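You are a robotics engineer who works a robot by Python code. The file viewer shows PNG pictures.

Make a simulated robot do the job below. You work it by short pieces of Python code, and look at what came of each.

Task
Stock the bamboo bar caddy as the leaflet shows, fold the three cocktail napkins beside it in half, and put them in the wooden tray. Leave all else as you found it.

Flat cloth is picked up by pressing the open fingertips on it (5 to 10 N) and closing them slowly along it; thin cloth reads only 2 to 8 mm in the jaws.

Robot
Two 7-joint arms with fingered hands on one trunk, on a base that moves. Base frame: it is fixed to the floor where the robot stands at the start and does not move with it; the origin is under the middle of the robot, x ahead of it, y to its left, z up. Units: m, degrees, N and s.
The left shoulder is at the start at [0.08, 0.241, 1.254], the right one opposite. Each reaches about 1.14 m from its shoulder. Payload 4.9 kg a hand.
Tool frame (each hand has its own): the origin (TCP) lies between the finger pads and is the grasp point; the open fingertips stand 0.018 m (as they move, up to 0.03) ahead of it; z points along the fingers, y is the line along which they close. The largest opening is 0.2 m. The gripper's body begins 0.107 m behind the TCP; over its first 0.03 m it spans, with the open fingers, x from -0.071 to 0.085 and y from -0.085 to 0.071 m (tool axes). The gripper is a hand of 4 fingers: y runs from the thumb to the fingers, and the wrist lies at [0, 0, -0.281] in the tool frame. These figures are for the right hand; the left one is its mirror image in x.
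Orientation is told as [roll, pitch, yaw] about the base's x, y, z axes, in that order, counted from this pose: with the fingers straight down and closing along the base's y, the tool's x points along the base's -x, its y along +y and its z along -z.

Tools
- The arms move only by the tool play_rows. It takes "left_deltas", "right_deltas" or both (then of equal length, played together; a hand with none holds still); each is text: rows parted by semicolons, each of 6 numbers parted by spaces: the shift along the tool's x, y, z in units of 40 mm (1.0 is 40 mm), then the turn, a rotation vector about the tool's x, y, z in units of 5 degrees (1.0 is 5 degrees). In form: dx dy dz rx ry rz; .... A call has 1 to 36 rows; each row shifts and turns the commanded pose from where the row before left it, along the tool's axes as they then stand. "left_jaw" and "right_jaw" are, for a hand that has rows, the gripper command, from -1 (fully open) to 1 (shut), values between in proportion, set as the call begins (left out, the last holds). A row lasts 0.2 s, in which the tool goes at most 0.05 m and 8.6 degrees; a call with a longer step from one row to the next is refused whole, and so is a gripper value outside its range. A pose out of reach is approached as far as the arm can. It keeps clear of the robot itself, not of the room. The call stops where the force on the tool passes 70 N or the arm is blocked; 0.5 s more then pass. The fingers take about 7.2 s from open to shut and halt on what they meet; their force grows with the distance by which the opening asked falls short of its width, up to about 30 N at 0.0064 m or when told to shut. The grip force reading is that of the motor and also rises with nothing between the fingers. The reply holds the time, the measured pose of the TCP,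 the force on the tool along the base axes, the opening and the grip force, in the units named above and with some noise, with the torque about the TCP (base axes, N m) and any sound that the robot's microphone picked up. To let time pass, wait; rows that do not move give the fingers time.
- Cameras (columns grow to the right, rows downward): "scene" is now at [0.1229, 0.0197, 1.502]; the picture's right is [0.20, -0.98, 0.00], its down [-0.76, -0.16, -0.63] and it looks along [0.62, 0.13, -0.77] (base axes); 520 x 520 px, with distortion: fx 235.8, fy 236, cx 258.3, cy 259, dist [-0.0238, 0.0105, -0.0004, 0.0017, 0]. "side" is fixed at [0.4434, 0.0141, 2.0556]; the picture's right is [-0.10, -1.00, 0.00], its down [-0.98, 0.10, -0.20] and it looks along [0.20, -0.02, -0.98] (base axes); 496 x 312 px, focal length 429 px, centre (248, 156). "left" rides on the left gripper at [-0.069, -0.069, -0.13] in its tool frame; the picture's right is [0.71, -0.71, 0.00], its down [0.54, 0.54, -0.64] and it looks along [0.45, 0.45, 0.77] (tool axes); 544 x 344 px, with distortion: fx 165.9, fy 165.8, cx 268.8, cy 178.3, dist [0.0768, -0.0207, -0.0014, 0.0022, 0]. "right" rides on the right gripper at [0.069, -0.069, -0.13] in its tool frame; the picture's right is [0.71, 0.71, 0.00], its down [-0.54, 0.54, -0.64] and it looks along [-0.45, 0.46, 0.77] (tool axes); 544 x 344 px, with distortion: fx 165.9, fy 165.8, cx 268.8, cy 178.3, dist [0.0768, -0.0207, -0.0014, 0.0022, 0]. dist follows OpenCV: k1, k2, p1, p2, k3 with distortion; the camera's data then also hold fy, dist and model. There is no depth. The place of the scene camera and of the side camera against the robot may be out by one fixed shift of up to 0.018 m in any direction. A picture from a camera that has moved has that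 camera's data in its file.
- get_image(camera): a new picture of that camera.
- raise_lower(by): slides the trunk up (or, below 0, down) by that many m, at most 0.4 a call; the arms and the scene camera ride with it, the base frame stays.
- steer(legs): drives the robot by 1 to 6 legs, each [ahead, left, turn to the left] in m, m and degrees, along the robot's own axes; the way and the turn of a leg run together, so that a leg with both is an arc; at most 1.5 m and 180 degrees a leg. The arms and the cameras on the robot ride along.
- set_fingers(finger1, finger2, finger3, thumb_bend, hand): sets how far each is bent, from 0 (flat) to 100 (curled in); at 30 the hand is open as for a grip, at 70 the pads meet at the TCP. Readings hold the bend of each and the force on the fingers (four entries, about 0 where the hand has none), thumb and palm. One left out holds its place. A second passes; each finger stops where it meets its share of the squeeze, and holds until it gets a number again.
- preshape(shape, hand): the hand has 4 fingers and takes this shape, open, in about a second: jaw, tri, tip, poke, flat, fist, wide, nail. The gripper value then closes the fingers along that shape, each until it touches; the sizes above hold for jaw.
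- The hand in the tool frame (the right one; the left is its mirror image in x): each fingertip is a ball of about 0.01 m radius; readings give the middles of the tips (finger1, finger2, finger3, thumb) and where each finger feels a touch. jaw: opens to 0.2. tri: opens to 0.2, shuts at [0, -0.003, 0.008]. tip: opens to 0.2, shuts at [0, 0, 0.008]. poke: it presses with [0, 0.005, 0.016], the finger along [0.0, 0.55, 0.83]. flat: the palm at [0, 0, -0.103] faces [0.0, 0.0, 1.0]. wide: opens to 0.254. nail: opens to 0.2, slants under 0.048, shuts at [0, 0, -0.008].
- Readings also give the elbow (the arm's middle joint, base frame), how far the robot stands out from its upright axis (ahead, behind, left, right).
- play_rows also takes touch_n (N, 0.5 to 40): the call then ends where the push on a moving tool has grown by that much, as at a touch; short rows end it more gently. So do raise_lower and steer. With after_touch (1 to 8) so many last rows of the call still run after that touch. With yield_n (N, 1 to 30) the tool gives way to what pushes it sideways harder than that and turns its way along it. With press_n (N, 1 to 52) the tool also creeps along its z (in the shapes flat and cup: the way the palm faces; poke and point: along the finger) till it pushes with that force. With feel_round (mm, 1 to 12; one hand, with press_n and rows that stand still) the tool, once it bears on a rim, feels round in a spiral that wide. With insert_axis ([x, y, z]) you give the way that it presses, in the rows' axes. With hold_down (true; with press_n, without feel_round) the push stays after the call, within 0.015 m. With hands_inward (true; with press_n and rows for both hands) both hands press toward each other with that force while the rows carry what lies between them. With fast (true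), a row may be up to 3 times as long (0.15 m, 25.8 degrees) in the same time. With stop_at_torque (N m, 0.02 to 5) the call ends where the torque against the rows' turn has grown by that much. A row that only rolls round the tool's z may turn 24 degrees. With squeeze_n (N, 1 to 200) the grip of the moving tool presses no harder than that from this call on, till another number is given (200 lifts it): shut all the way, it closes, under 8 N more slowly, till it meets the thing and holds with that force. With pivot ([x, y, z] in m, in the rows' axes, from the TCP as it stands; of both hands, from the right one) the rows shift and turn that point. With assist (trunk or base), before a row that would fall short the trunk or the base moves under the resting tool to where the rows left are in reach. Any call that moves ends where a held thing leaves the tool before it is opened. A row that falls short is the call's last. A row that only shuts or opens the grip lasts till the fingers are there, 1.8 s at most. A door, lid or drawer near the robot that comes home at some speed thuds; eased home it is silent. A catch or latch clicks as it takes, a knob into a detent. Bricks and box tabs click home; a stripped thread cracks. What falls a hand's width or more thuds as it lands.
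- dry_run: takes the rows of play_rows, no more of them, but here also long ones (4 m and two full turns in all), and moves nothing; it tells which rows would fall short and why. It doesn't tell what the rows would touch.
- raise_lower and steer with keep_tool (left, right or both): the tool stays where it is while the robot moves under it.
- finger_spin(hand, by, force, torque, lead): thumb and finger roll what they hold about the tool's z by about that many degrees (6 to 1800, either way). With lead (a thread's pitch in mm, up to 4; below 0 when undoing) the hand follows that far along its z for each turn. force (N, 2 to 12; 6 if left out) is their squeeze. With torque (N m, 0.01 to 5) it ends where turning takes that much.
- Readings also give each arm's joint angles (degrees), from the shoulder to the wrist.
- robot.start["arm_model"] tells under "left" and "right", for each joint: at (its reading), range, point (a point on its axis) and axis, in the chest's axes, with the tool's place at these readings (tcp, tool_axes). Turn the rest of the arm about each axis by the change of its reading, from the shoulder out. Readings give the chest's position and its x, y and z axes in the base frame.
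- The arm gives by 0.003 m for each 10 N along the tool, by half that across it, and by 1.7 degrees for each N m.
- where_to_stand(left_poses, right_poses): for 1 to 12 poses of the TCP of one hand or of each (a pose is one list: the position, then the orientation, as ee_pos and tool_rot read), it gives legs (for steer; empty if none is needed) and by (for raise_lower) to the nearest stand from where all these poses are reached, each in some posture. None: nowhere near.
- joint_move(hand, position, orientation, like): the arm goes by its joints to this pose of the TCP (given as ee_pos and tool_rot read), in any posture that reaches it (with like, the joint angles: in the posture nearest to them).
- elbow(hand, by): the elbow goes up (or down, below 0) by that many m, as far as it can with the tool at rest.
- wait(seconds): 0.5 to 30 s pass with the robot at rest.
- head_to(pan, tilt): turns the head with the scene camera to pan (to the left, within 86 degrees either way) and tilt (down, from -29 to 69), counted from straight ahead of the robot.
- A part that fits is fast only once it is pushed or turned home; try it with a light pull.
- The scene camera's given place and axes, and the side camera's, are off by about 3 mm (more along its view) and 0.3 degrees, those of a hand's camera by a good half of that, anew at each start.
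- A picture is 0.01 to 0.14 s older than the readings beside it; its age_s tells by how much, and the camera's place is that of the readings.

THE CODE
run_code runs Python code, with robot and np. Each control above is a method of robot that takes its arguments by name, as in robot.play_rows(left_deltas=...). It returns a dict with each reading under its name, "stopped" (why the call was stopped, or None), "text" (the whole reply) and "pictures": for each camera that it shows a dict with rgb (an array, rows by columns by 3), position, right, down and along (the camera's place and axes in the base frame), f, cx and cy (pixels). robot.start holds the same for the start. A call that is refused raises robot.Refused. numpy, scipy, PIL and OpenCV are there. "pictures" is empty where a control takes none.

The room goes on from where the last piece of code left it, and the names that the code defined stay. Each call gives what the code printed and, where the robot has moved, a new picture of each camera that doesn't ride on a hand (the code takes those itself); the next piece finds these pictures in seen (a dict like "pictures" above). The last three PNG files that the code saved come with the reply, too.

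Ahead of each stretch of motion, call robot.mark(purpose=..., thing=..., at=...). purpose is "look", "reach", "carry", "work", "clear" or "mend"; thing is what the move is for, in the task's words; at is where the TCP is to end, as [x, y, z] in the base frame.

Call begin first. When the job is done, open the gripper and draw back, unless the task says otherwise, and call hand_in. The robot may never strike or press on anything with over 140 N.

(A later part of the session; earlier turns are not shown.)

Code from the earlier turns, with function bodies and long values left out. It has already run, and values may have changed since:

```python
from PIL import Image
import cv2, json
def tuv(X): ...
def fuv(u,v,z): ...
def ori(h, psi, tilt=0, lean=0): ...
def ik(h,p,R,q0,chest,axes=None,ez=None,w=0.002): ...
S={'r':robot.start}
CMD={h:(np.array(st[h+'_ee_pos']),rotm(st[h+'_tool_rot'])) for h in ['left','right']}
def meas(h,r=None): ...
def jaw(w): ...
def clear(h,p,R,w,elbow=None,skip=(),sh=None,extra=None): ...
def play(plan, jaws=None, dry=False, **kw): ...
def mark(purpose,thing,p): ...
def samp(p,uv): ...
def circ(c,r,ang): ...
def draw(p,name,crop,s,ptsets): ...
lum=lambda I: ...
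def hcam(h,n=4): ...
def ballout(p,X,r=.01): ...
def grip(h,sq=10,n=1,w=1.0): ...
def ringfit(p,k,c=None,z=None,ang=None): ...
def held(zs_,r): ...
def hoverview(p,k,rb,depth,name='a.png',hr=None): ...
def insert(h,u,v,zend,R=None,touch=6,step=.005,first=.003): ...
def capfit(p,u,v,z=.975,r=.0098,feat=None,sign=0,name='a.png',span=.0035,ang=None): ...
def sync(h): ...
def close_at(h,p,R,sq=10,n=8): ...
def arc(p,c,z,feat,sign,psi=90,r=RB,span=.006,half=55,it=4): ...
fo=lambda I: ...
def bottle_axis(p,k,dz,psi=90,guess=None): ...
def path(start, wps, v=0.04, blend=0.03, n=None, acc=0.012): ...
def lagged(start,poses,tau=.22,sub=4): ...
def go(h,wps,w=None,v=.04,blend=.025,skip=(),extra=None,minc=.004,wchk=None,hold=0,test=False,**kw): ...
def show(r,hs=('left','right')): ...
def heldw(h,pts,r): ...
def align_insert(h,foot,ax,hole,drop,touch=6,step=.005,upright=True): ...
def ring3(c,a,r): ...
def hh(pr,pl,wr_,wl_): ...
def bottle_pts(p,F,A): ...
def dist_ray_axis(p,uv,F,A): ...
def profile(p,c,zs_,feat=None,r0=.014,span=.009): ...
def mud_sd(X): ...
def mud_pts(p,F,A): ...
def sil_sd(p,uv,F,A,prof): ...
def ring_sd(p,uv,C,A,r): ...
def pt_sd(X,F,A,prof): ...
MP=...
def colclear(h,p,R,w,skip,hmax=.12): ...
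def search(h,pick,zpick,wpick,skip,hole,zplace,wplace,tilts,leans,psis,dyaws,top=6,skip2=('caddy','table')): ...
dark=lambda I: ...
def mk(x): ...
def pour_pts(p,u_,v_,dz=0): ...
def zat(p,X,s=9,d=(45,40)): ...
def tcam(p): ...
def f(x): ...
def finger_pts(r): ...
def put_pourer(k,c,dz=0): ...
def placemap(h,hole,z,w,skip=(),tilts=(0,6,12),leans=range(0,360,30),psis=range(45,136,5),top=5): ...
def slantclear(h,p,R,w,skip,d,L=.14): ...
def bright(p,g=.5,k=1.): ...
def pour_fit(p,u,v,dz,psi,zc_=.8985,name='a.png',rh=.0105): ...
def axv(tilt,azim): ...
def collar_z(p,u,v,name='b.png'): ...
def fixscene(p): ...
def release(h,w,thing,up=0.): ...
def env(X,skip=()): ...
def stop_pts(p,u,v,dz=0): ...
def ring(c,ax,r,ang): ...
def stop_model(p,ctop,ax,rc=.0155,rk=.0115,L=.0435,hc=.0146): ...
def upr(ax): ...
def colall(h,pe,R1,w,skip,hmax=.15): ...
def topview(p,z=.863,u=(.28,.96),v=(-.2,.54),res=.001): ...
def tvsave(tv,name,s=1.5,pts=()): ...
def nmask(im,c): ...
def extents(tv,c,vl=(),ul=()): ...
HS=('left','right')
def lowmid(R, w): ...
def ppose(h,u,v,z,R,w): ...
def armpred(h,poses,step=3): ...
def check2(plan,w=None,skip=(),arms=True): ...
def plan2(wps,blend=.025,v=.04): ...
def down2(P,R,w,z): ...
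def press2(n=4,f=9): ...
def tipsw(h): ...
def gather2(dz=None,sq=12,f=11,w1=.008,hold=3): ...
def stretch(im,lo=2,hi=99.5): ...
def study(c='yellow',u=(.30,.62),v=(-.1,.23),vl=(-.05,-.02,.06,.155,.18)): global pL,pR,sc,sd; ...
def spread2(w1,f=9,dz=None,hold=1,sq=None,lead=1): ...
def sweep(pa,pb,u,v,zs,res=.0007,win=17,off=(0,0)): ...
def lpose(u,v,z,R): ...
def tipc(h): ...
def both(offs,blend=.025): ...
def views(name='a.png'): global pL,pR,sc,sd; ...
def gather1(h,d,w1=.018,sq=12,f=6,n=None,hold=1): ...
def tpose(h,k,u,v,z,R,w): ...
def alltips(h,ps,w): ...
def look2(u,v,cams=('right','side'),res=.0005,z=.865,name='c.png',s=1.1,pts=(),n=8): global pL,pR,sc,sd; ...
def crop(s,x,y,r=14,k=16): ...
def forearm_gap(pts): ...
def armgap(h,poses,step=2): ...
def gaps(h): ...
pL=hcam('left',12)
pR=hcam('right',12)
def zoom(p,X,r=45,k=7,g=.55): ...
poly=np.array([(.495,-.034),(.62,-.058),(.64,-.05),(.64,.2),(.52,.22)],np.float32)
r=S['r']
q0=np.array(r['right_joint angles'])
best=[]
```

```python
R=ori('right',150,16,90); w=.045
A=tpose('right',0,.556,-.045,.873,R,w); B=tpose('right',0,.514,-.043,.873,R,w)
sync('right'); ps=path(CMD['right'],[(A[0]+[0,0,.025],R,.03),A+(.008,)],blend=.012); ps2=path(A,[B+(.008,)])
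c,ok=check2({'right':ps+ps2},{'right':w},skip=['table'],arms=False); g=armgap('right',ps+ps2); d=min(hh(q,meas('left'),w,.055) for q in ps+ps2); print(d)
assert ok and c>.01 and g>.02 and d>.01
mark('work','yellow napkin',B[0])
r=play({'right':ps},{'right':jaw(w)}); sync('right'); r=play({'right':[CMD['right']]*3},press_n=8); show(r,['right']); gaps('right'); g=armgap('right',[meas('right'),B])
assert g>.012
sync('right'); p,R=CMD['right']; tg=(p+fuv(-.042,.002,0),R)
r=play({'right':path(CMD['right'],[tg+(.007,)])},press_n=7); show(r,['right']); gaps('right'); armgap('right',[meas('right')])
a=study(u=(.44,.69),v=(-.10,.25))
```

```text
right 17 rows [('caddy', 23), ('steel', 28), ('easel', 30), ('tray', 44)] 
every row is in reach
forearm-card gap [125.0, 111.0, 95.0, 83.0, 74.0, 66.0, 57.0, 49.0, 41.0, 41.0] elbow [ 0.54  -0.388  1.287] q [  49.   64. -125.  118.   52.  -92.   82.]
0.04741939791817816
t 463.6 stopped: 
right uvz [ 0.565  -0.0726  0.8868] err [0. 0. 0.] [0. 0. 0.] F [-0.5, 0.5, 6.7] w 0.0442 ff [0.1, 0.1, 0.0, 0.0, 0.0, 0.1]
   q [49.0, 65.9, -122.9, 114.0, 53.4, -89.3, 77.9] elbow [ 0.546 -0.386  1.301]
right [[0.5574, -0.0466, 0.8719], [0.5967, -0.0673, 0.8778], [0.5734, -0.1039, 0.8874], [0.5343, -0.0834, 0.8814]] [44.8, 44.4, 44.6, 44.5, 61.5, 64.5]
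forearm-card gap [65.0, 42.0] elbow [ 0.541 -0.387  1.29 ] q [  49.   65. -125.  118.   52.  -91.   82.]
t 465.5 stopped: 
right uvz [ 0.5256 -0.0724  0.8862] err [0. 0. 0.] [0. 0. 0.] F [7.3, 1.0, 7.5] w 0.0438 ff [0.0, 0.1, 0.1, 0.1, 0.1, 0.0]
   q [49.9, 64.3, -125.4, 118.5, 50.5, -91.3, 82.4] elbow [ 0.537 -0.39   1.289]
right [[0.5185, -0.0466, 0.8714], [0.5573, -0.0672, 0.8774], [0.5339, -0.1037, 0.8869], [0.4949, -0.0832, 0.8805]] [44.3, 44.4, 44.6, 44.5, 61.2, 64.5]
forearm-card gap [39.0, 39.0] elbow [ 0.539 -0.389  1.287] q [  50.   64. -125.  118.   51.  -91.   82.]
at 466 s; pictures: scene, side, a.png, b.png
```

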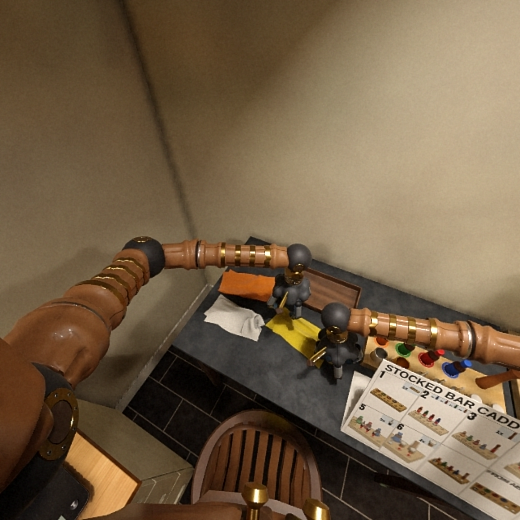

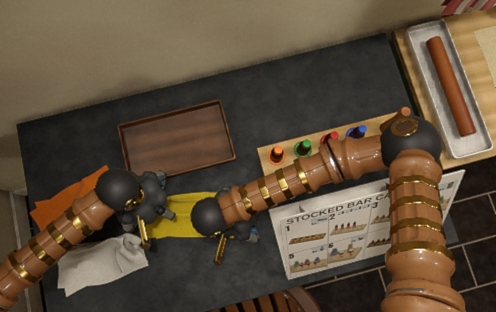

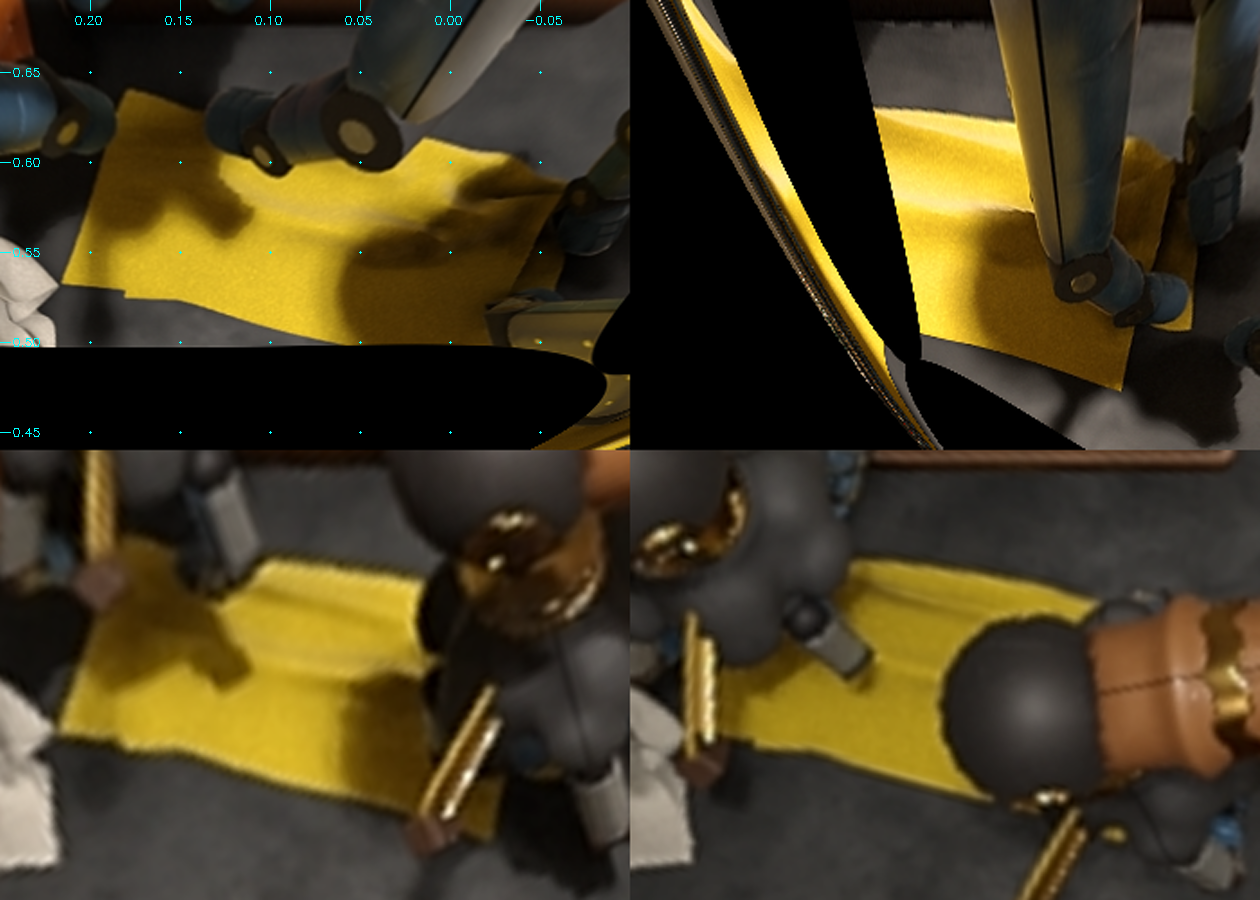

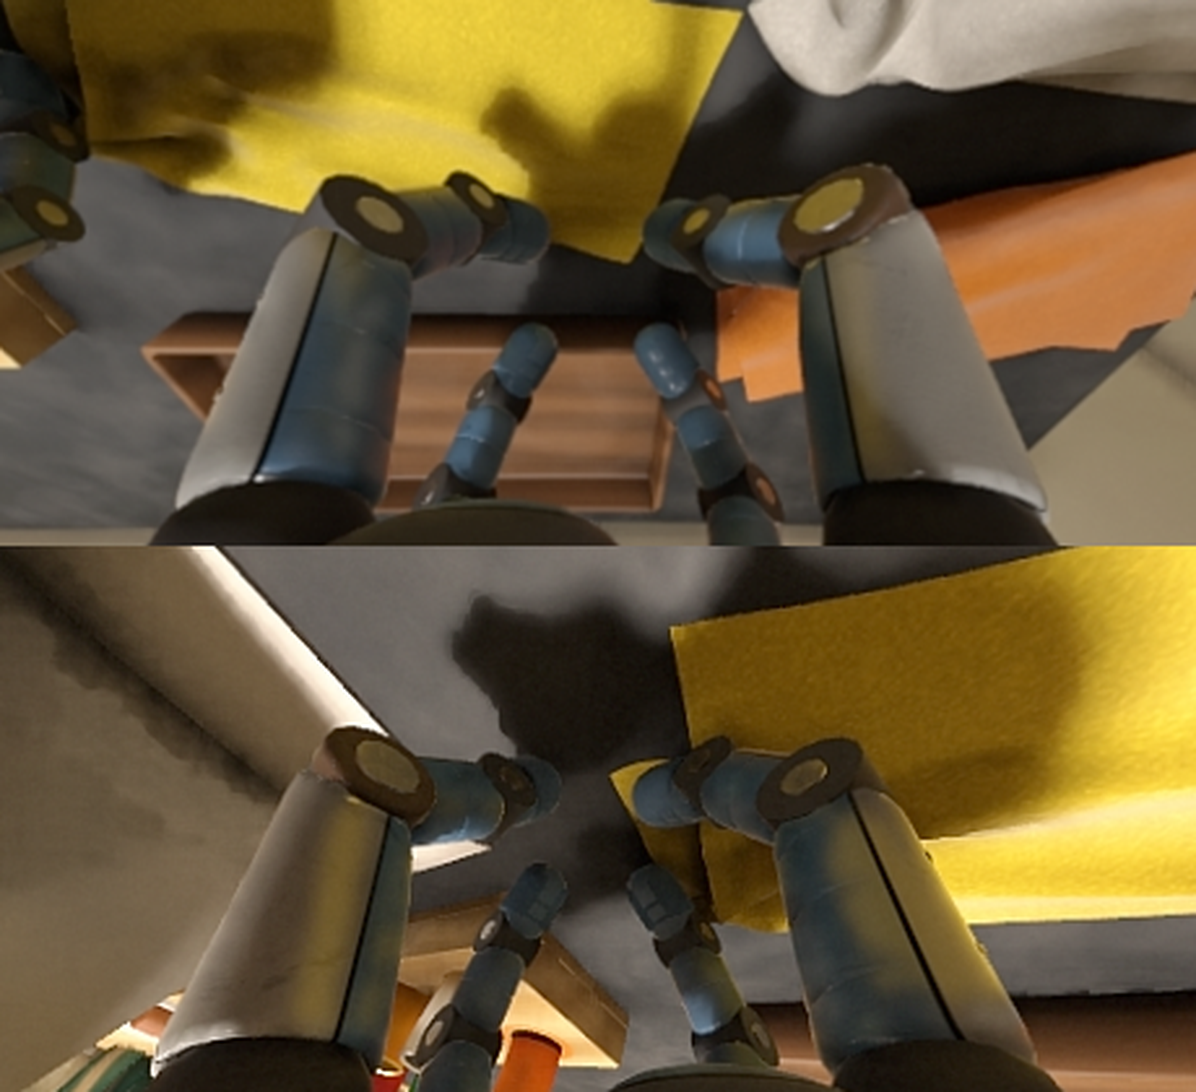

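```python
for h in HS: sync(h)
w=.042; Rl=ori('left',180); tl=lpose(.628,.1905,.876,Rl); print(alltips('left',tl,w))
Rr=ori('right',165); tr=lpose(.58,-.055,.93,Rr)
pr_,R0_=CMD['right']
PL=plan2({'left':[(tl[0]+[0,0,.025],Rl,.02),tl+(.008,)],'right':[(pr_+[0,0,.03],R0_,.012),tr+(.025,)]},blend=.015)
c,ok=check2(PL,{'left':w},skip=['table'],arms=False); g=armgap('right',PL['right']); assert ok and c>.003 and g>.02
mark('reach','yellow napkin',tl[0])
r=play(PL,{'left':jaw(w)}); sync('left'); r=play({'left':[CMD['left']]*3},press_n=7); show(r); gaps('left')
a=study(u=(.44,.69),v=(-.10,.25))
Image.fromarray(np.hstack([zoom(p,fuv(.63,.17,.87)) for p in (pL,pR)])).save('c.png')
```

```text
[[0.6061 0.1686 0.876 ]
 [0.6499 0.1686 0.876 ]
 [0.6499 0.2124 0.876 ]
 [0.6061 0.2124 0.876 ]]
left 9 rows [('tray', 1), ('caddy', 258), ('wall', 258), ('card', 258)] 
right 9 rows [('caddy', 24), ('easel', 29), ('steel', 41), ('card', 56)] 
hand-hand 70
every row is in reach
forearm-card gap [46.0, 60.0, 74.0, 89.0, 100.0, 100.0] elbow [ 0.527 -0.449  1.337] q [  58.   71. -120.  121.   57.  -76.   57.]
Traceback (most recent call last):
  File "code204", line 6, in <module>
    c,ok=check2(PL,{'left':w},skip=['table'],arms=False); g=armgap('right',PL['right']); assert ok and c>.003 and g>.02
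                                                                                                ^^^^^^^^^^^^^^^^^^^^^^^
AssertionError
at 466 s; pictures: scene, side
```

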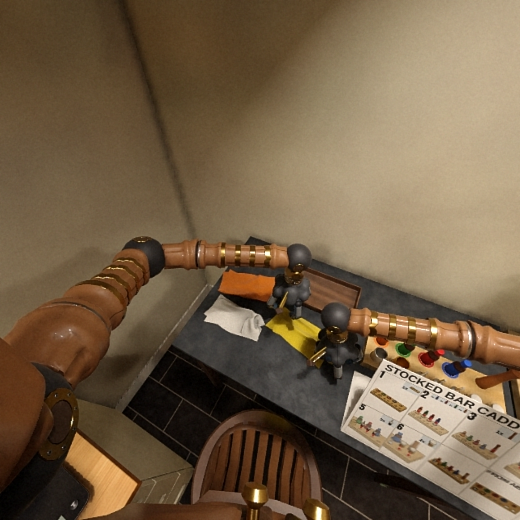

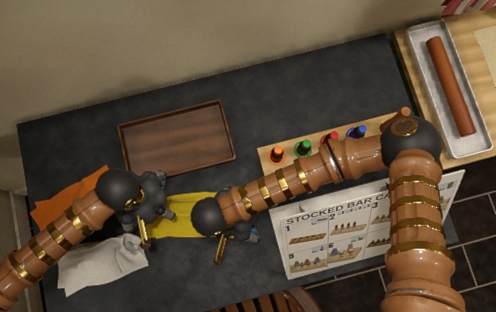

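```python
for h in HS: sync(h)
tl=lpose(.622,.1905,.876,Rl); print(alltips('left',tl,w))
PL=plan2({'left':[(tl[0]+fuv(.003,0,.025),Rl,.02),tl+(.008,)],'right':[(pr_+[0,0,.03],R0_,.012),tr+(.025,)]},blend=.015)
c,ok=check2(PL,{'left':w},skip=['table'],arms=False); g=armgap('right',PL['right']); assert ok and c>.003 and g>.02
mark('reach','yellow napkin',tl[0])
r=play(PL,{'left':jaw(w)}); sync('left'); r=play({'left':[CMD['left']]*3},press_n=7); show(r); gaps('left')
a=study(u=(.44,.69),v=(-.10,.25))
Image.fromarray(np.hstack([zoom(p,fuv(.63,.17,.87)) for p in (pL,pR)])).save('c.png')
```

```text
[[0.6001 0.1686 0.876 ]
 [0.6439 0.1686 0.876 ]
 [0.6439 0.2124 0.876 ]
 [0.6001 0.2124 0.876 ]]
left 9 rows [('tray', 6), ('caddy', 258), ('card', 258), ('wall', 262)] 
right 9 rows [('caddy', 24), ('easel', 29), ('steel', 41), ('card', 56)] 
hand-hand 70
every row is in reach
forearm-card gap [46.0, 60.0, 74.0, 89.0, 100.0, 100.0] elbow [ 0.527 -0.449  1.337] q [  58.   71. -120.  121.   57.  -76.   57.]
t 469.5 stopped: 
left uvz [0.6221 0.1905 0.8797] err [0. 0. 0.] [0. 0. 0.] F [2.5, -0.3, 2.7] w 0.042 ff [0.0, 0.1, 0.0, 0.1, 0.0, 0.0]
   q [29.3, 58.0, -104.2, 93.4, 56.5, -79.8, 10.9] elbow [0.364 0.505 1.258]
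right uvz [ 0.5771 -0.0545  0.9354] err [-3.  -0.  -2.6] [0.5 0.1 0. ] F [-0.4, -1.1, 0.5] w 0.0438 ff [0.1, 0.1, 0.1, 0.0, 0.0, 0.0]
   q [57.7, 70.9, -120.2, 121.3, 57.4, -76.5, 57.9] elbow [ 0.526 -0.448  1.338]
left [[0.6003, 0.169, 0.8724], [0.6439, 0.1687, 0.8707], [0.6434, 0.2118, 0.8715], [0.6005, 0.2132, 0.8716]] [43.7, 43.1, 42.9, 44.2, 60.7, 62.2]
at 470 s; pictures: scene, side, a.png, b.png, c.png
```

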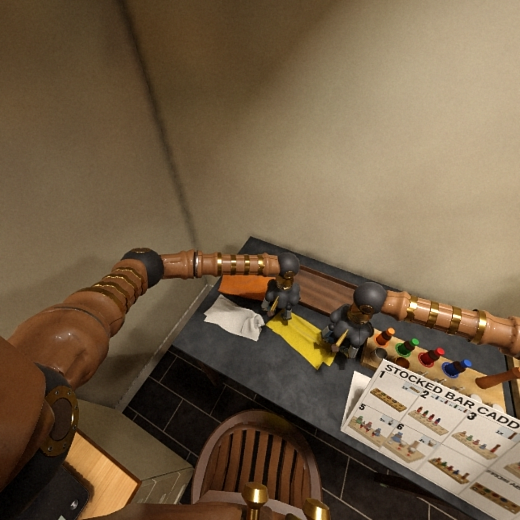

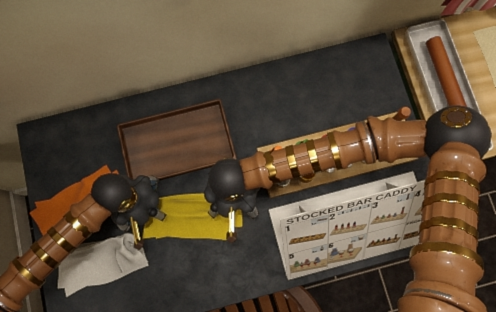

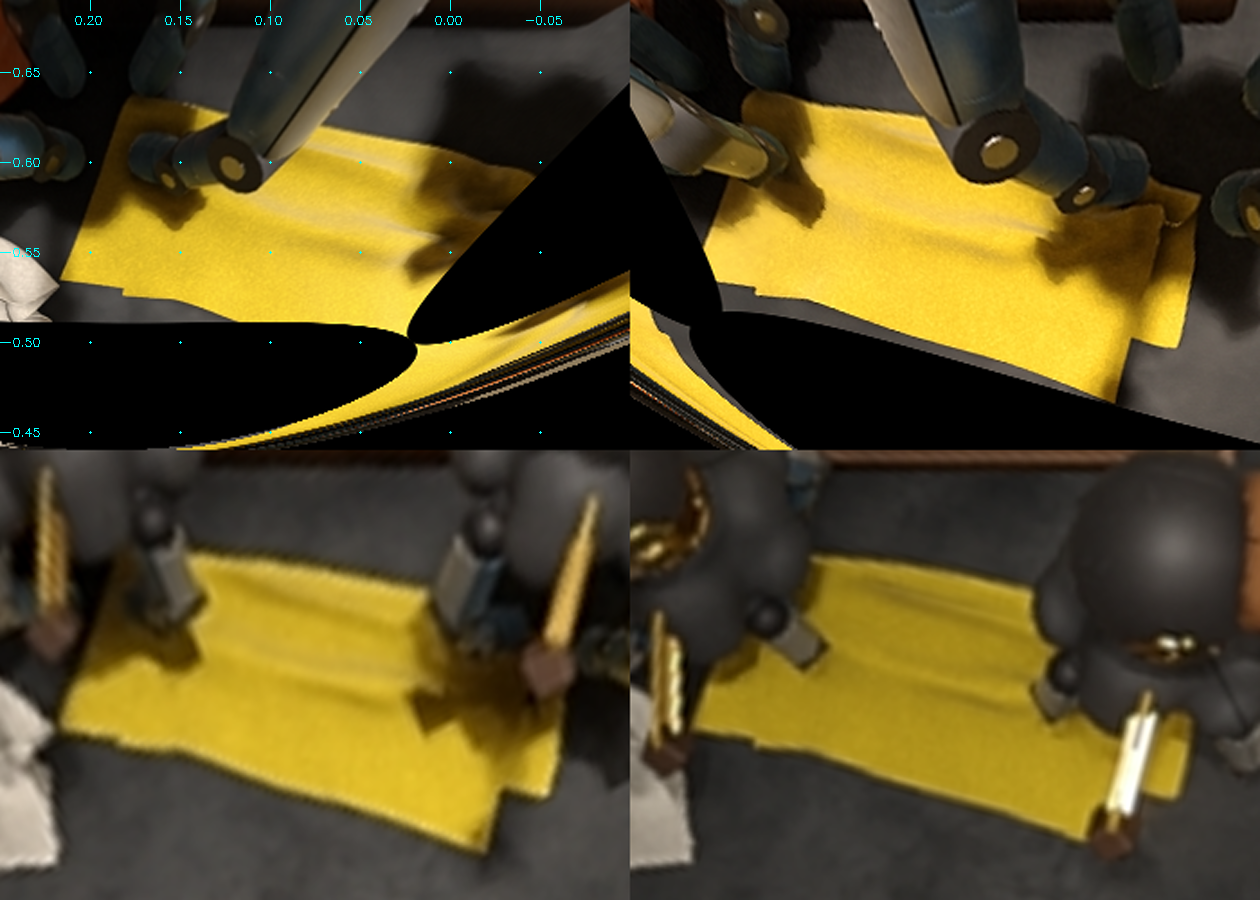

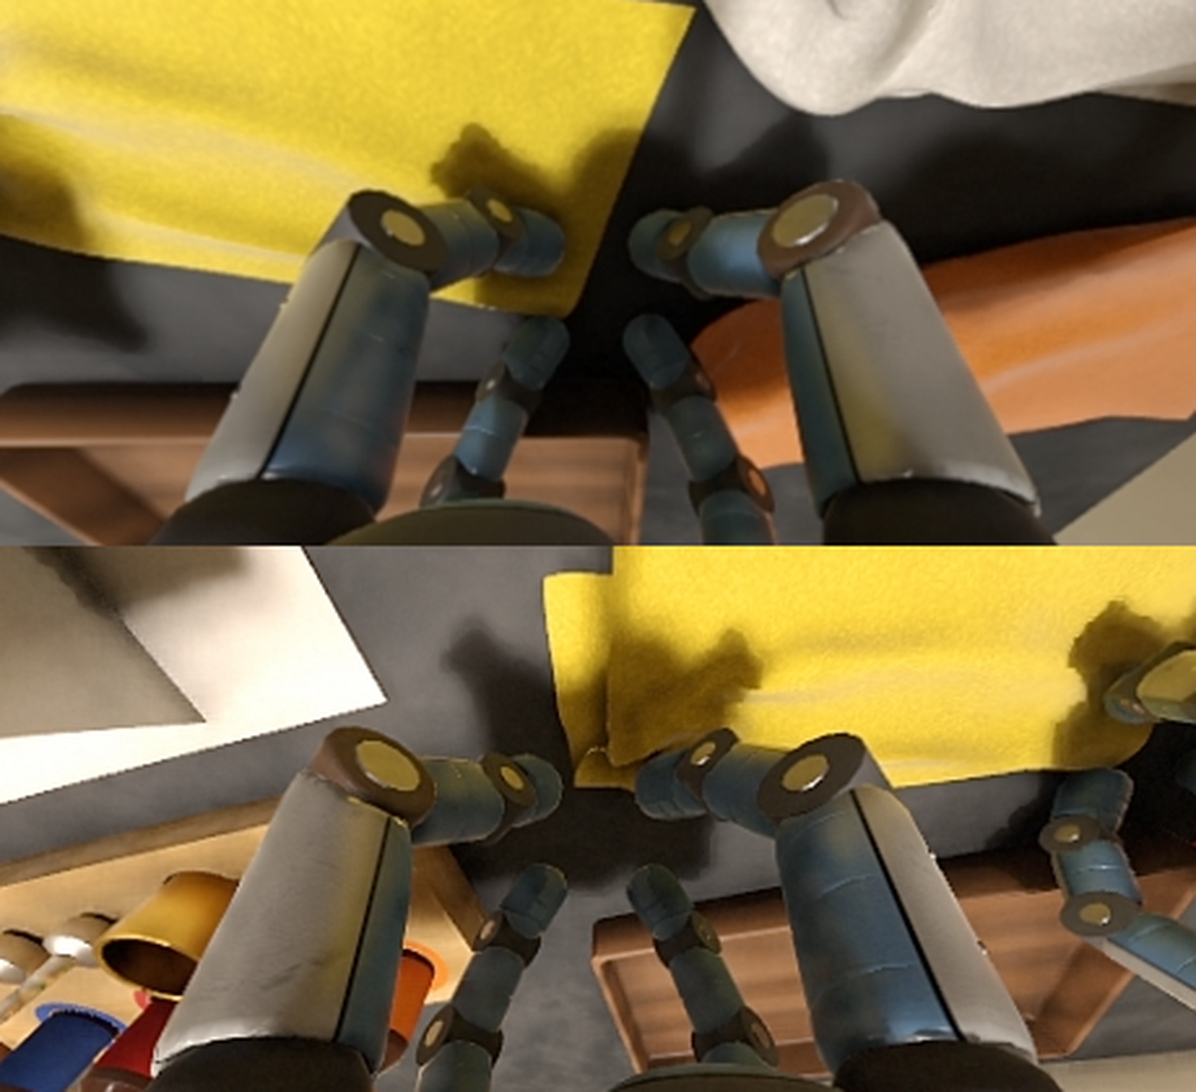

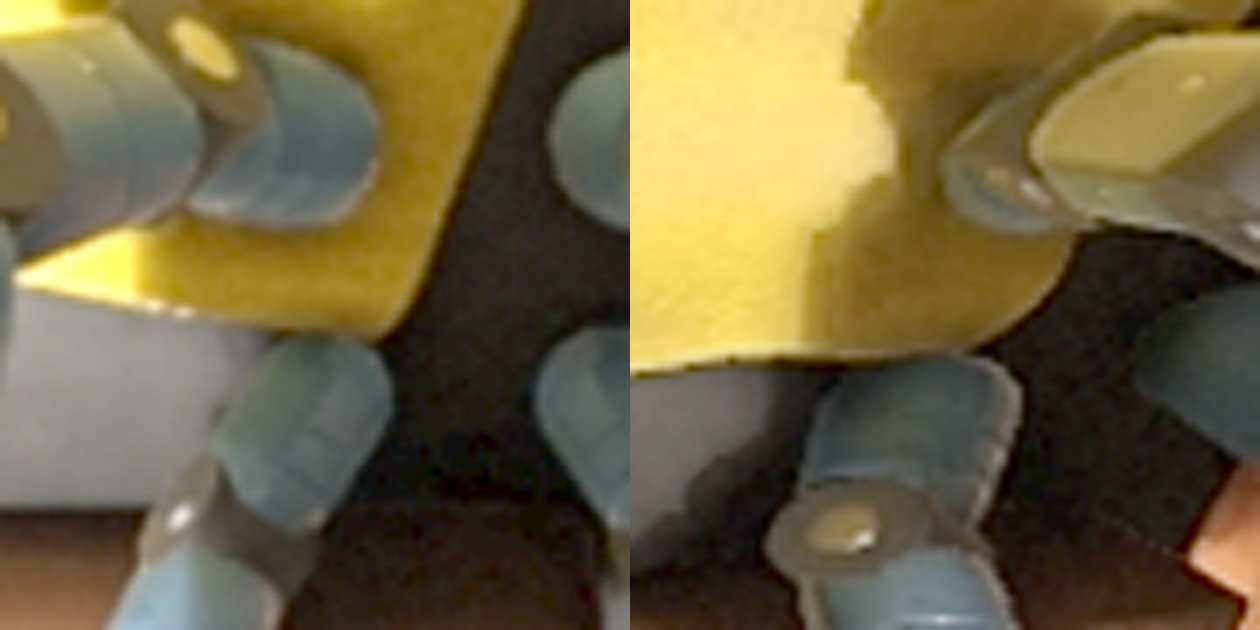

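```python
d=fuv(-.009,-.012,-.003)
mark('reach','yellow napkin',meas('left')[0]+d)
r=gather1('left',d,w1=.014,f=6,hold=1); show(r,['left']); gaps('left')
pL=hcam('left',8); pR=hcam('right',8)
Image.fromarray(np.hstack([zoom(p,fuv(.615,.17,.87)) for p in (pL,pR)])).save('c.png')
```

```text
t 471.2 stopped: 
left uvz [0.6142 0.1797 0.8754] err [0. 0. 0.] [0. 0. 0.] F [1.8, 3.9, 6.6] w 0.0196 ff [0.0, 0.0, 0.1, 0.0, 0.0, 0.0]
   q [28.8, 57.2, -104.5, 94.0, 55.4, -80.0, 12.3] elbow [0.365 0.5   1.253]
left [[0.6046, 0.1731, 0.8727], [0.6238, 0.1724, 0.8714], [0.6207, 0.1872, 0.871], [0.6057, 0.1876, 0.872]] [19.3, 15.1, 15.0, 14.6, 21.4, 23.7]
at 471 s; pictures: scene, side, c.png
```

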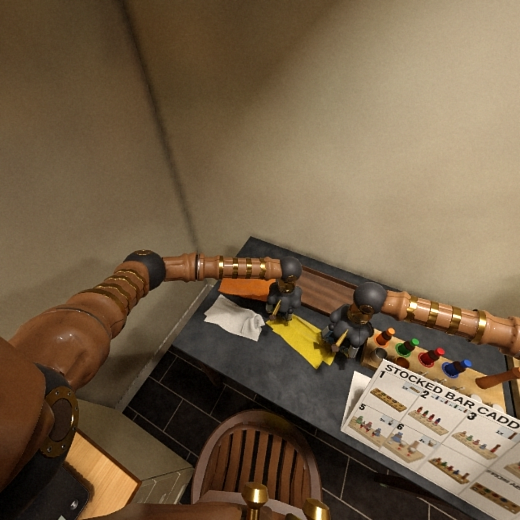

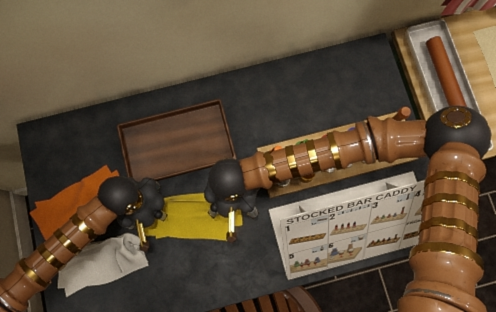

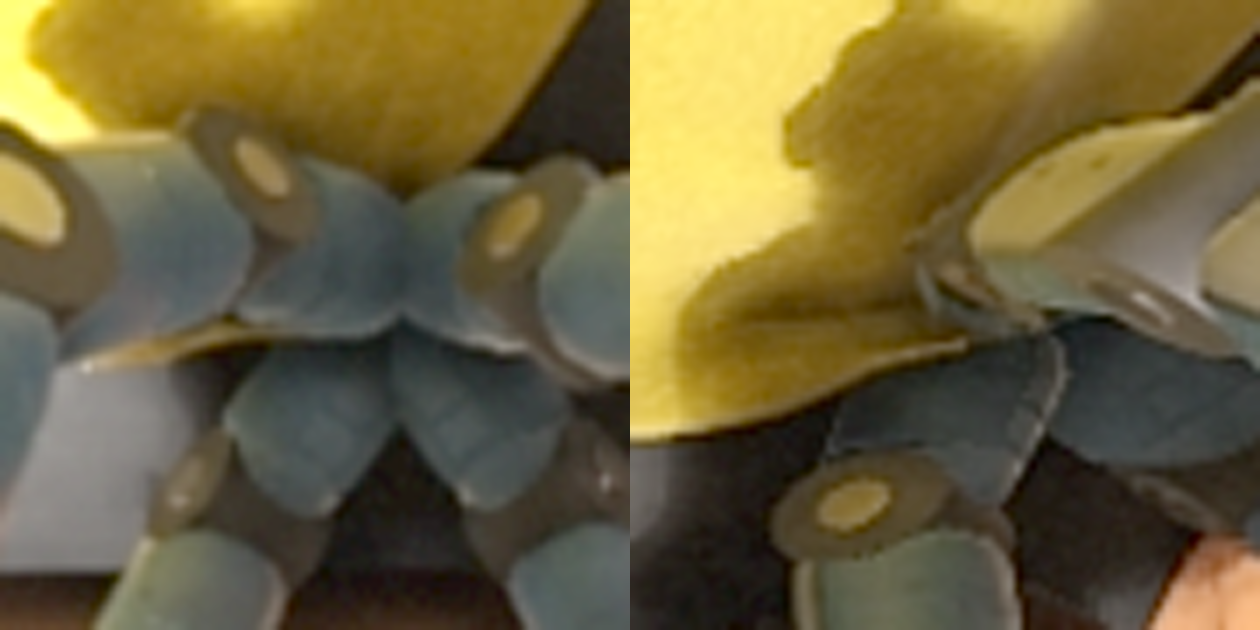

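```python
sync('left'); r=play({'left':[CMD['left']]*2},{'left':1.},press_n=3,squeeze_n=12); g=gaps('left')
assert g[0]>17
sync('left'); p,R=CMD['left']; tg=(fuv(.608,.183,.975),R); ps=path(CMD['left'],[(p+fuv(-.002,0,.03),R,.009),tg+(.014,)],blend=.02)
c,ok=check2({'left':ps},skip=['table']); assert ok
mark('carry','yellow napkin',tg[0])
r=play({'left':ps}); show(r,['left']); gaps('left')
a=study(u=(.44,.69),v=(-.10,.25))
Image.fromarray(np.hstack([zoom(p,fuv(.58,-.03,.87)) for p in (pL,pR)])).save('c.png')
```

```text
left [[0.6033, 0.1713, 0.8727], [0.6218, 0.1714, 0.8718], [0.6199, 0.1861, 0.8712], [0.6053, 0.1877, 0.871]] [18.5, 14.8, 14.7, 16.7, 22.3, 23.2]
left 9 rows [('tray', 17), ('easel', 267), ('caddy', 269), ('card', 271)] (array([  31.,   63., -100.,  103.,   61.,  -88.,   15.]), array([0.375, 0.524, 1.292]), [('tray', 15), ('easel', 262), ('caddy', 263)])
every row is in reach
t 474.2 stopped: 
left uvz [0.6071 0.1823 0.9738] err [-0.8 -0.8 -1.2] [-0. -0.  0.] F [-1.1, 0.9, -1.0] w 0.0192 ff [0.0, 0.0, 0.0, 0.0, 0.0, 0.1]
   q [30.8, 62.2, -99.6, 104.3, 60.5, -88.3, 16.0] elbow [0.372 0.526 1.289]
left [[0.5968, 0.1752, 0.9702], [0.6162, 0.1751, 0.9696], [0.6135, 0.1898, 0.9694], [0.599, 0.1909, 0.9695]] [19.5, 14.9, 14.5, 15.8, 22.2, 23.3]
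at 474 s; pictures: scene, side, a.png, b.png, c.png
```

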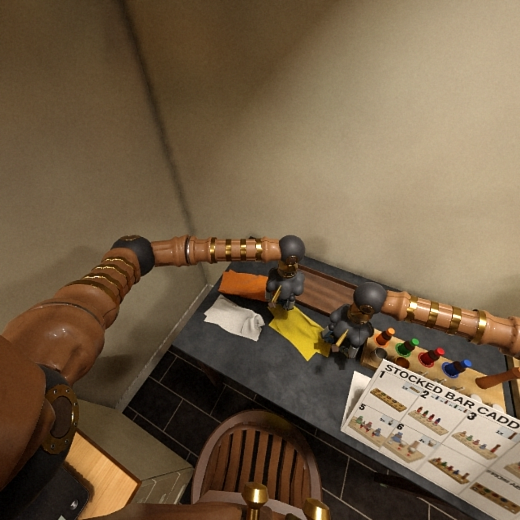

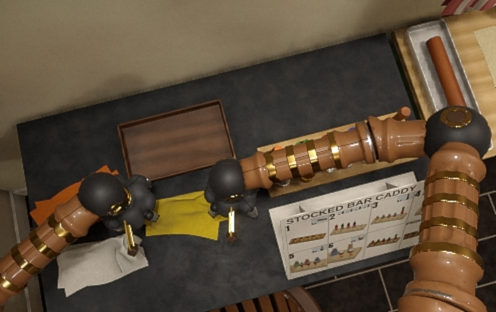

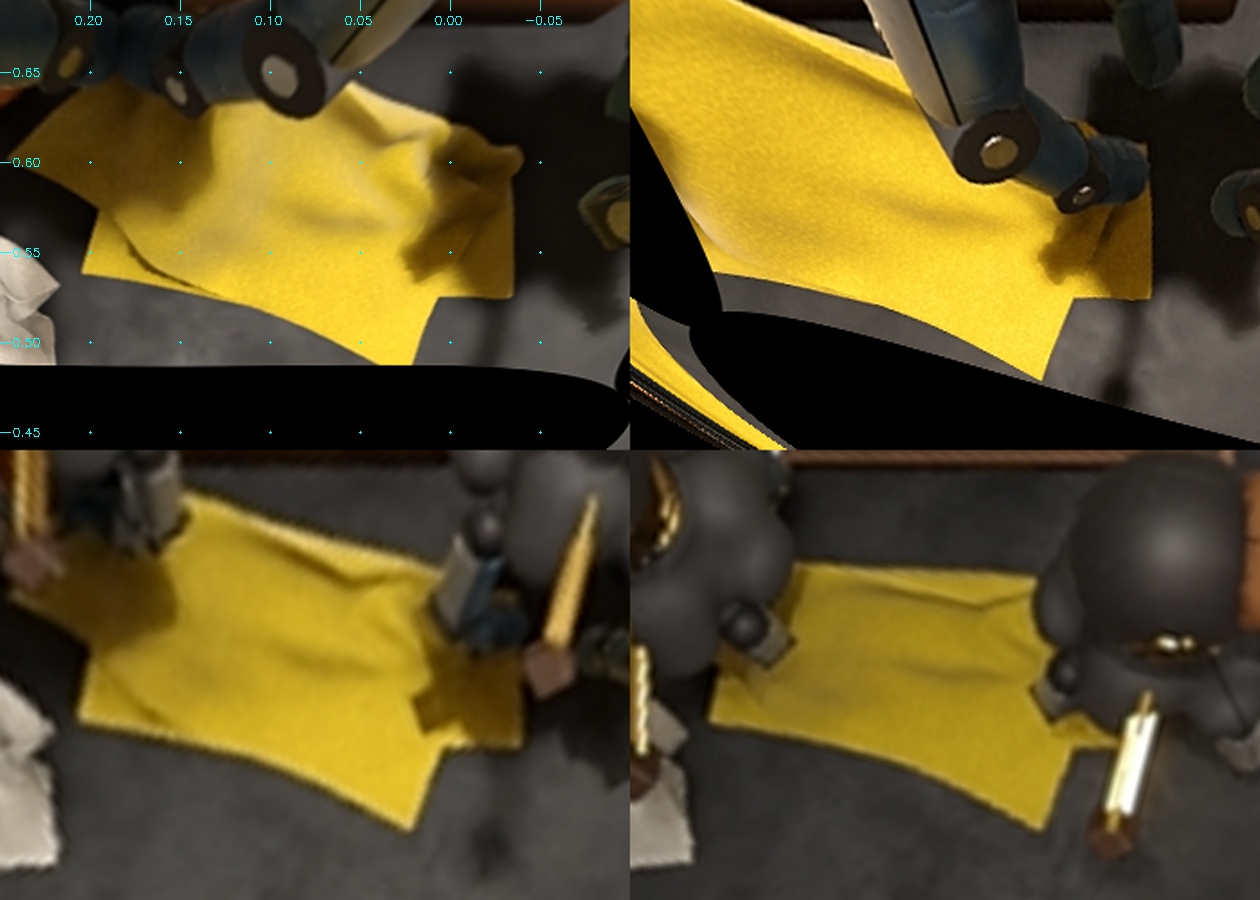

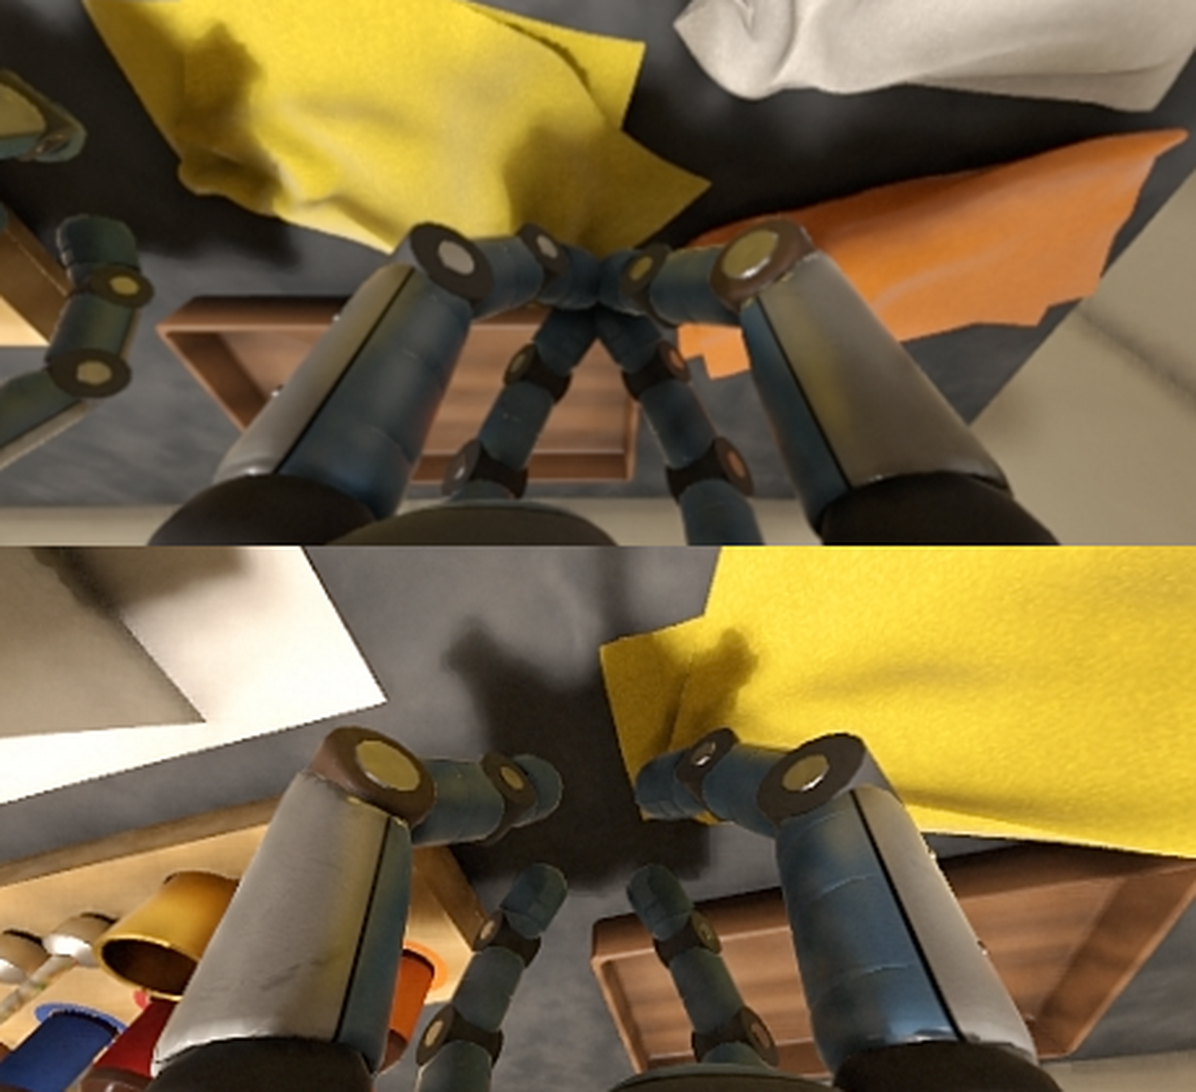

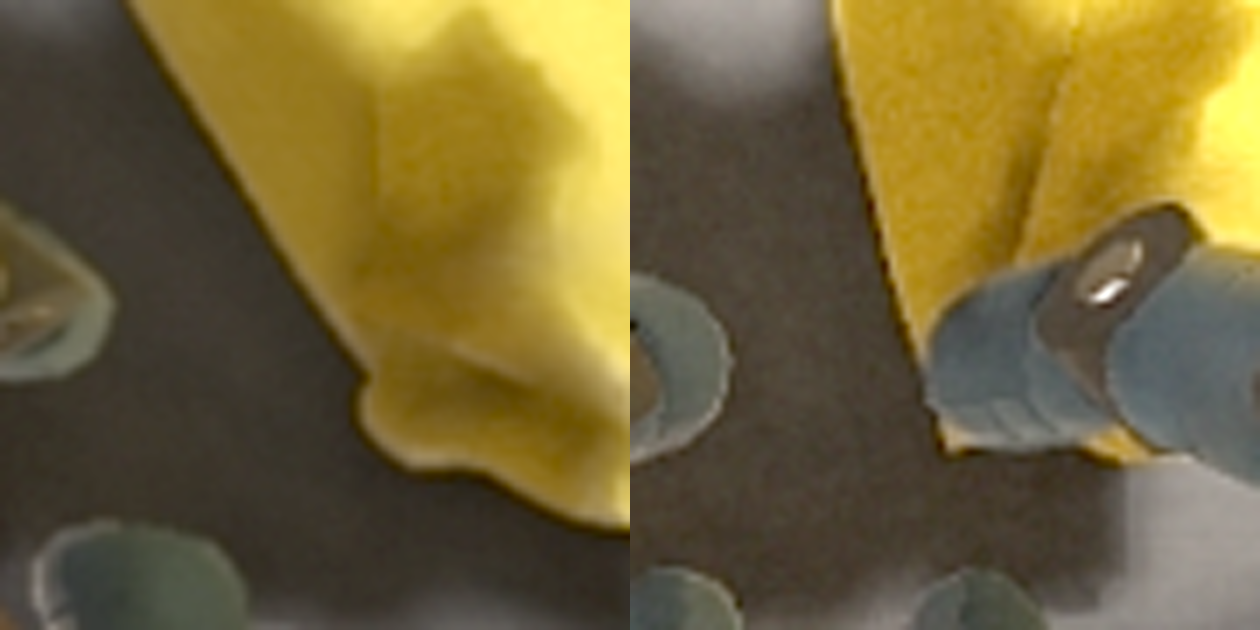

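```python
w=.04; Rr=ori('right',172); tr=lpose(.582,-.024,.902,Rr); print(alltips('right',tr,w))
sync('right'); ps=path(CMD['right'],[tr+(.014,)])
c,ok=check2({'right':ps},{'right':w},skip=['table'],arms=False); g=armgap('right',ps); assert ok and c>.01 and g>.02
mark('reach','yellow napkin',tr[0])
r=play({'right':ps},{'right':jaw(w)}); show(r,['right']); gaps('right')
P=look2((.53,.65),(-.07,.07),cams=('left','right','scene','side'),res=.00025,z=.868,s=1.0,name='a.png',n=10)
Image.fromarray(np.hstack([zoom(P[h],fuv(.59,0,.87),r=40,k=8,g=.9) for h in HS])).save('c.png')
print([tuv(np.array(P[h]['position'])).round(3) for h in P])
```

```text
[[ 0.5639 -0.      0.902 ]
 [ 0.606  -0.0059  0.902 ]
 [ 0.6001 -0.048   0.902 ]
 [ 0.558  -0.0421  0.902 ]]
right 4 rows [('tray', 50), ('steel', 52), ('caddy', 58), ('orange_c', 62)] 
every row is in reach
forearm-card gap [96.0, 91.0, 90.0] elbow [ 0.545 -0.415  1.324] q [  52.   69. -121.  116.   56.  -74.   53.]
t 475.5 stopped: 
right uvz [ 0.582  -0.0236  0.9105] err [-0.   0.4  0.5] [ 0.1 -0.1 -0.1] F [-0.4, -1.1, 1.1] w 0.0392 ff [0.0, 0.0, 0.0, 0.1, 0.1, 0.0]
   q [52.8, 69.0, -120.8, 117.1, 55.9, -74.9, 52.8] elbow [ 0.541 -0.416  1.324]
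right [[0.5644, 0.0002, 0.9023], [0.6061, -0.0058, 0.9025], [0.5998, -0.0467, 0.9027], [0.5581, -0.042, 0.9025]] [42.1, 41.4, 41.9, 42.6, 58.7, 60.1]
[array([0.51 , 0.183, 1.104]), array([ 0.485, -0.01 ,  1.041]), array([0.175, 0.063, 1.752]), array([ 0.448, -0.058,  2.048])]
at 475 s; pictures: scene, side, a.png, c.png
```

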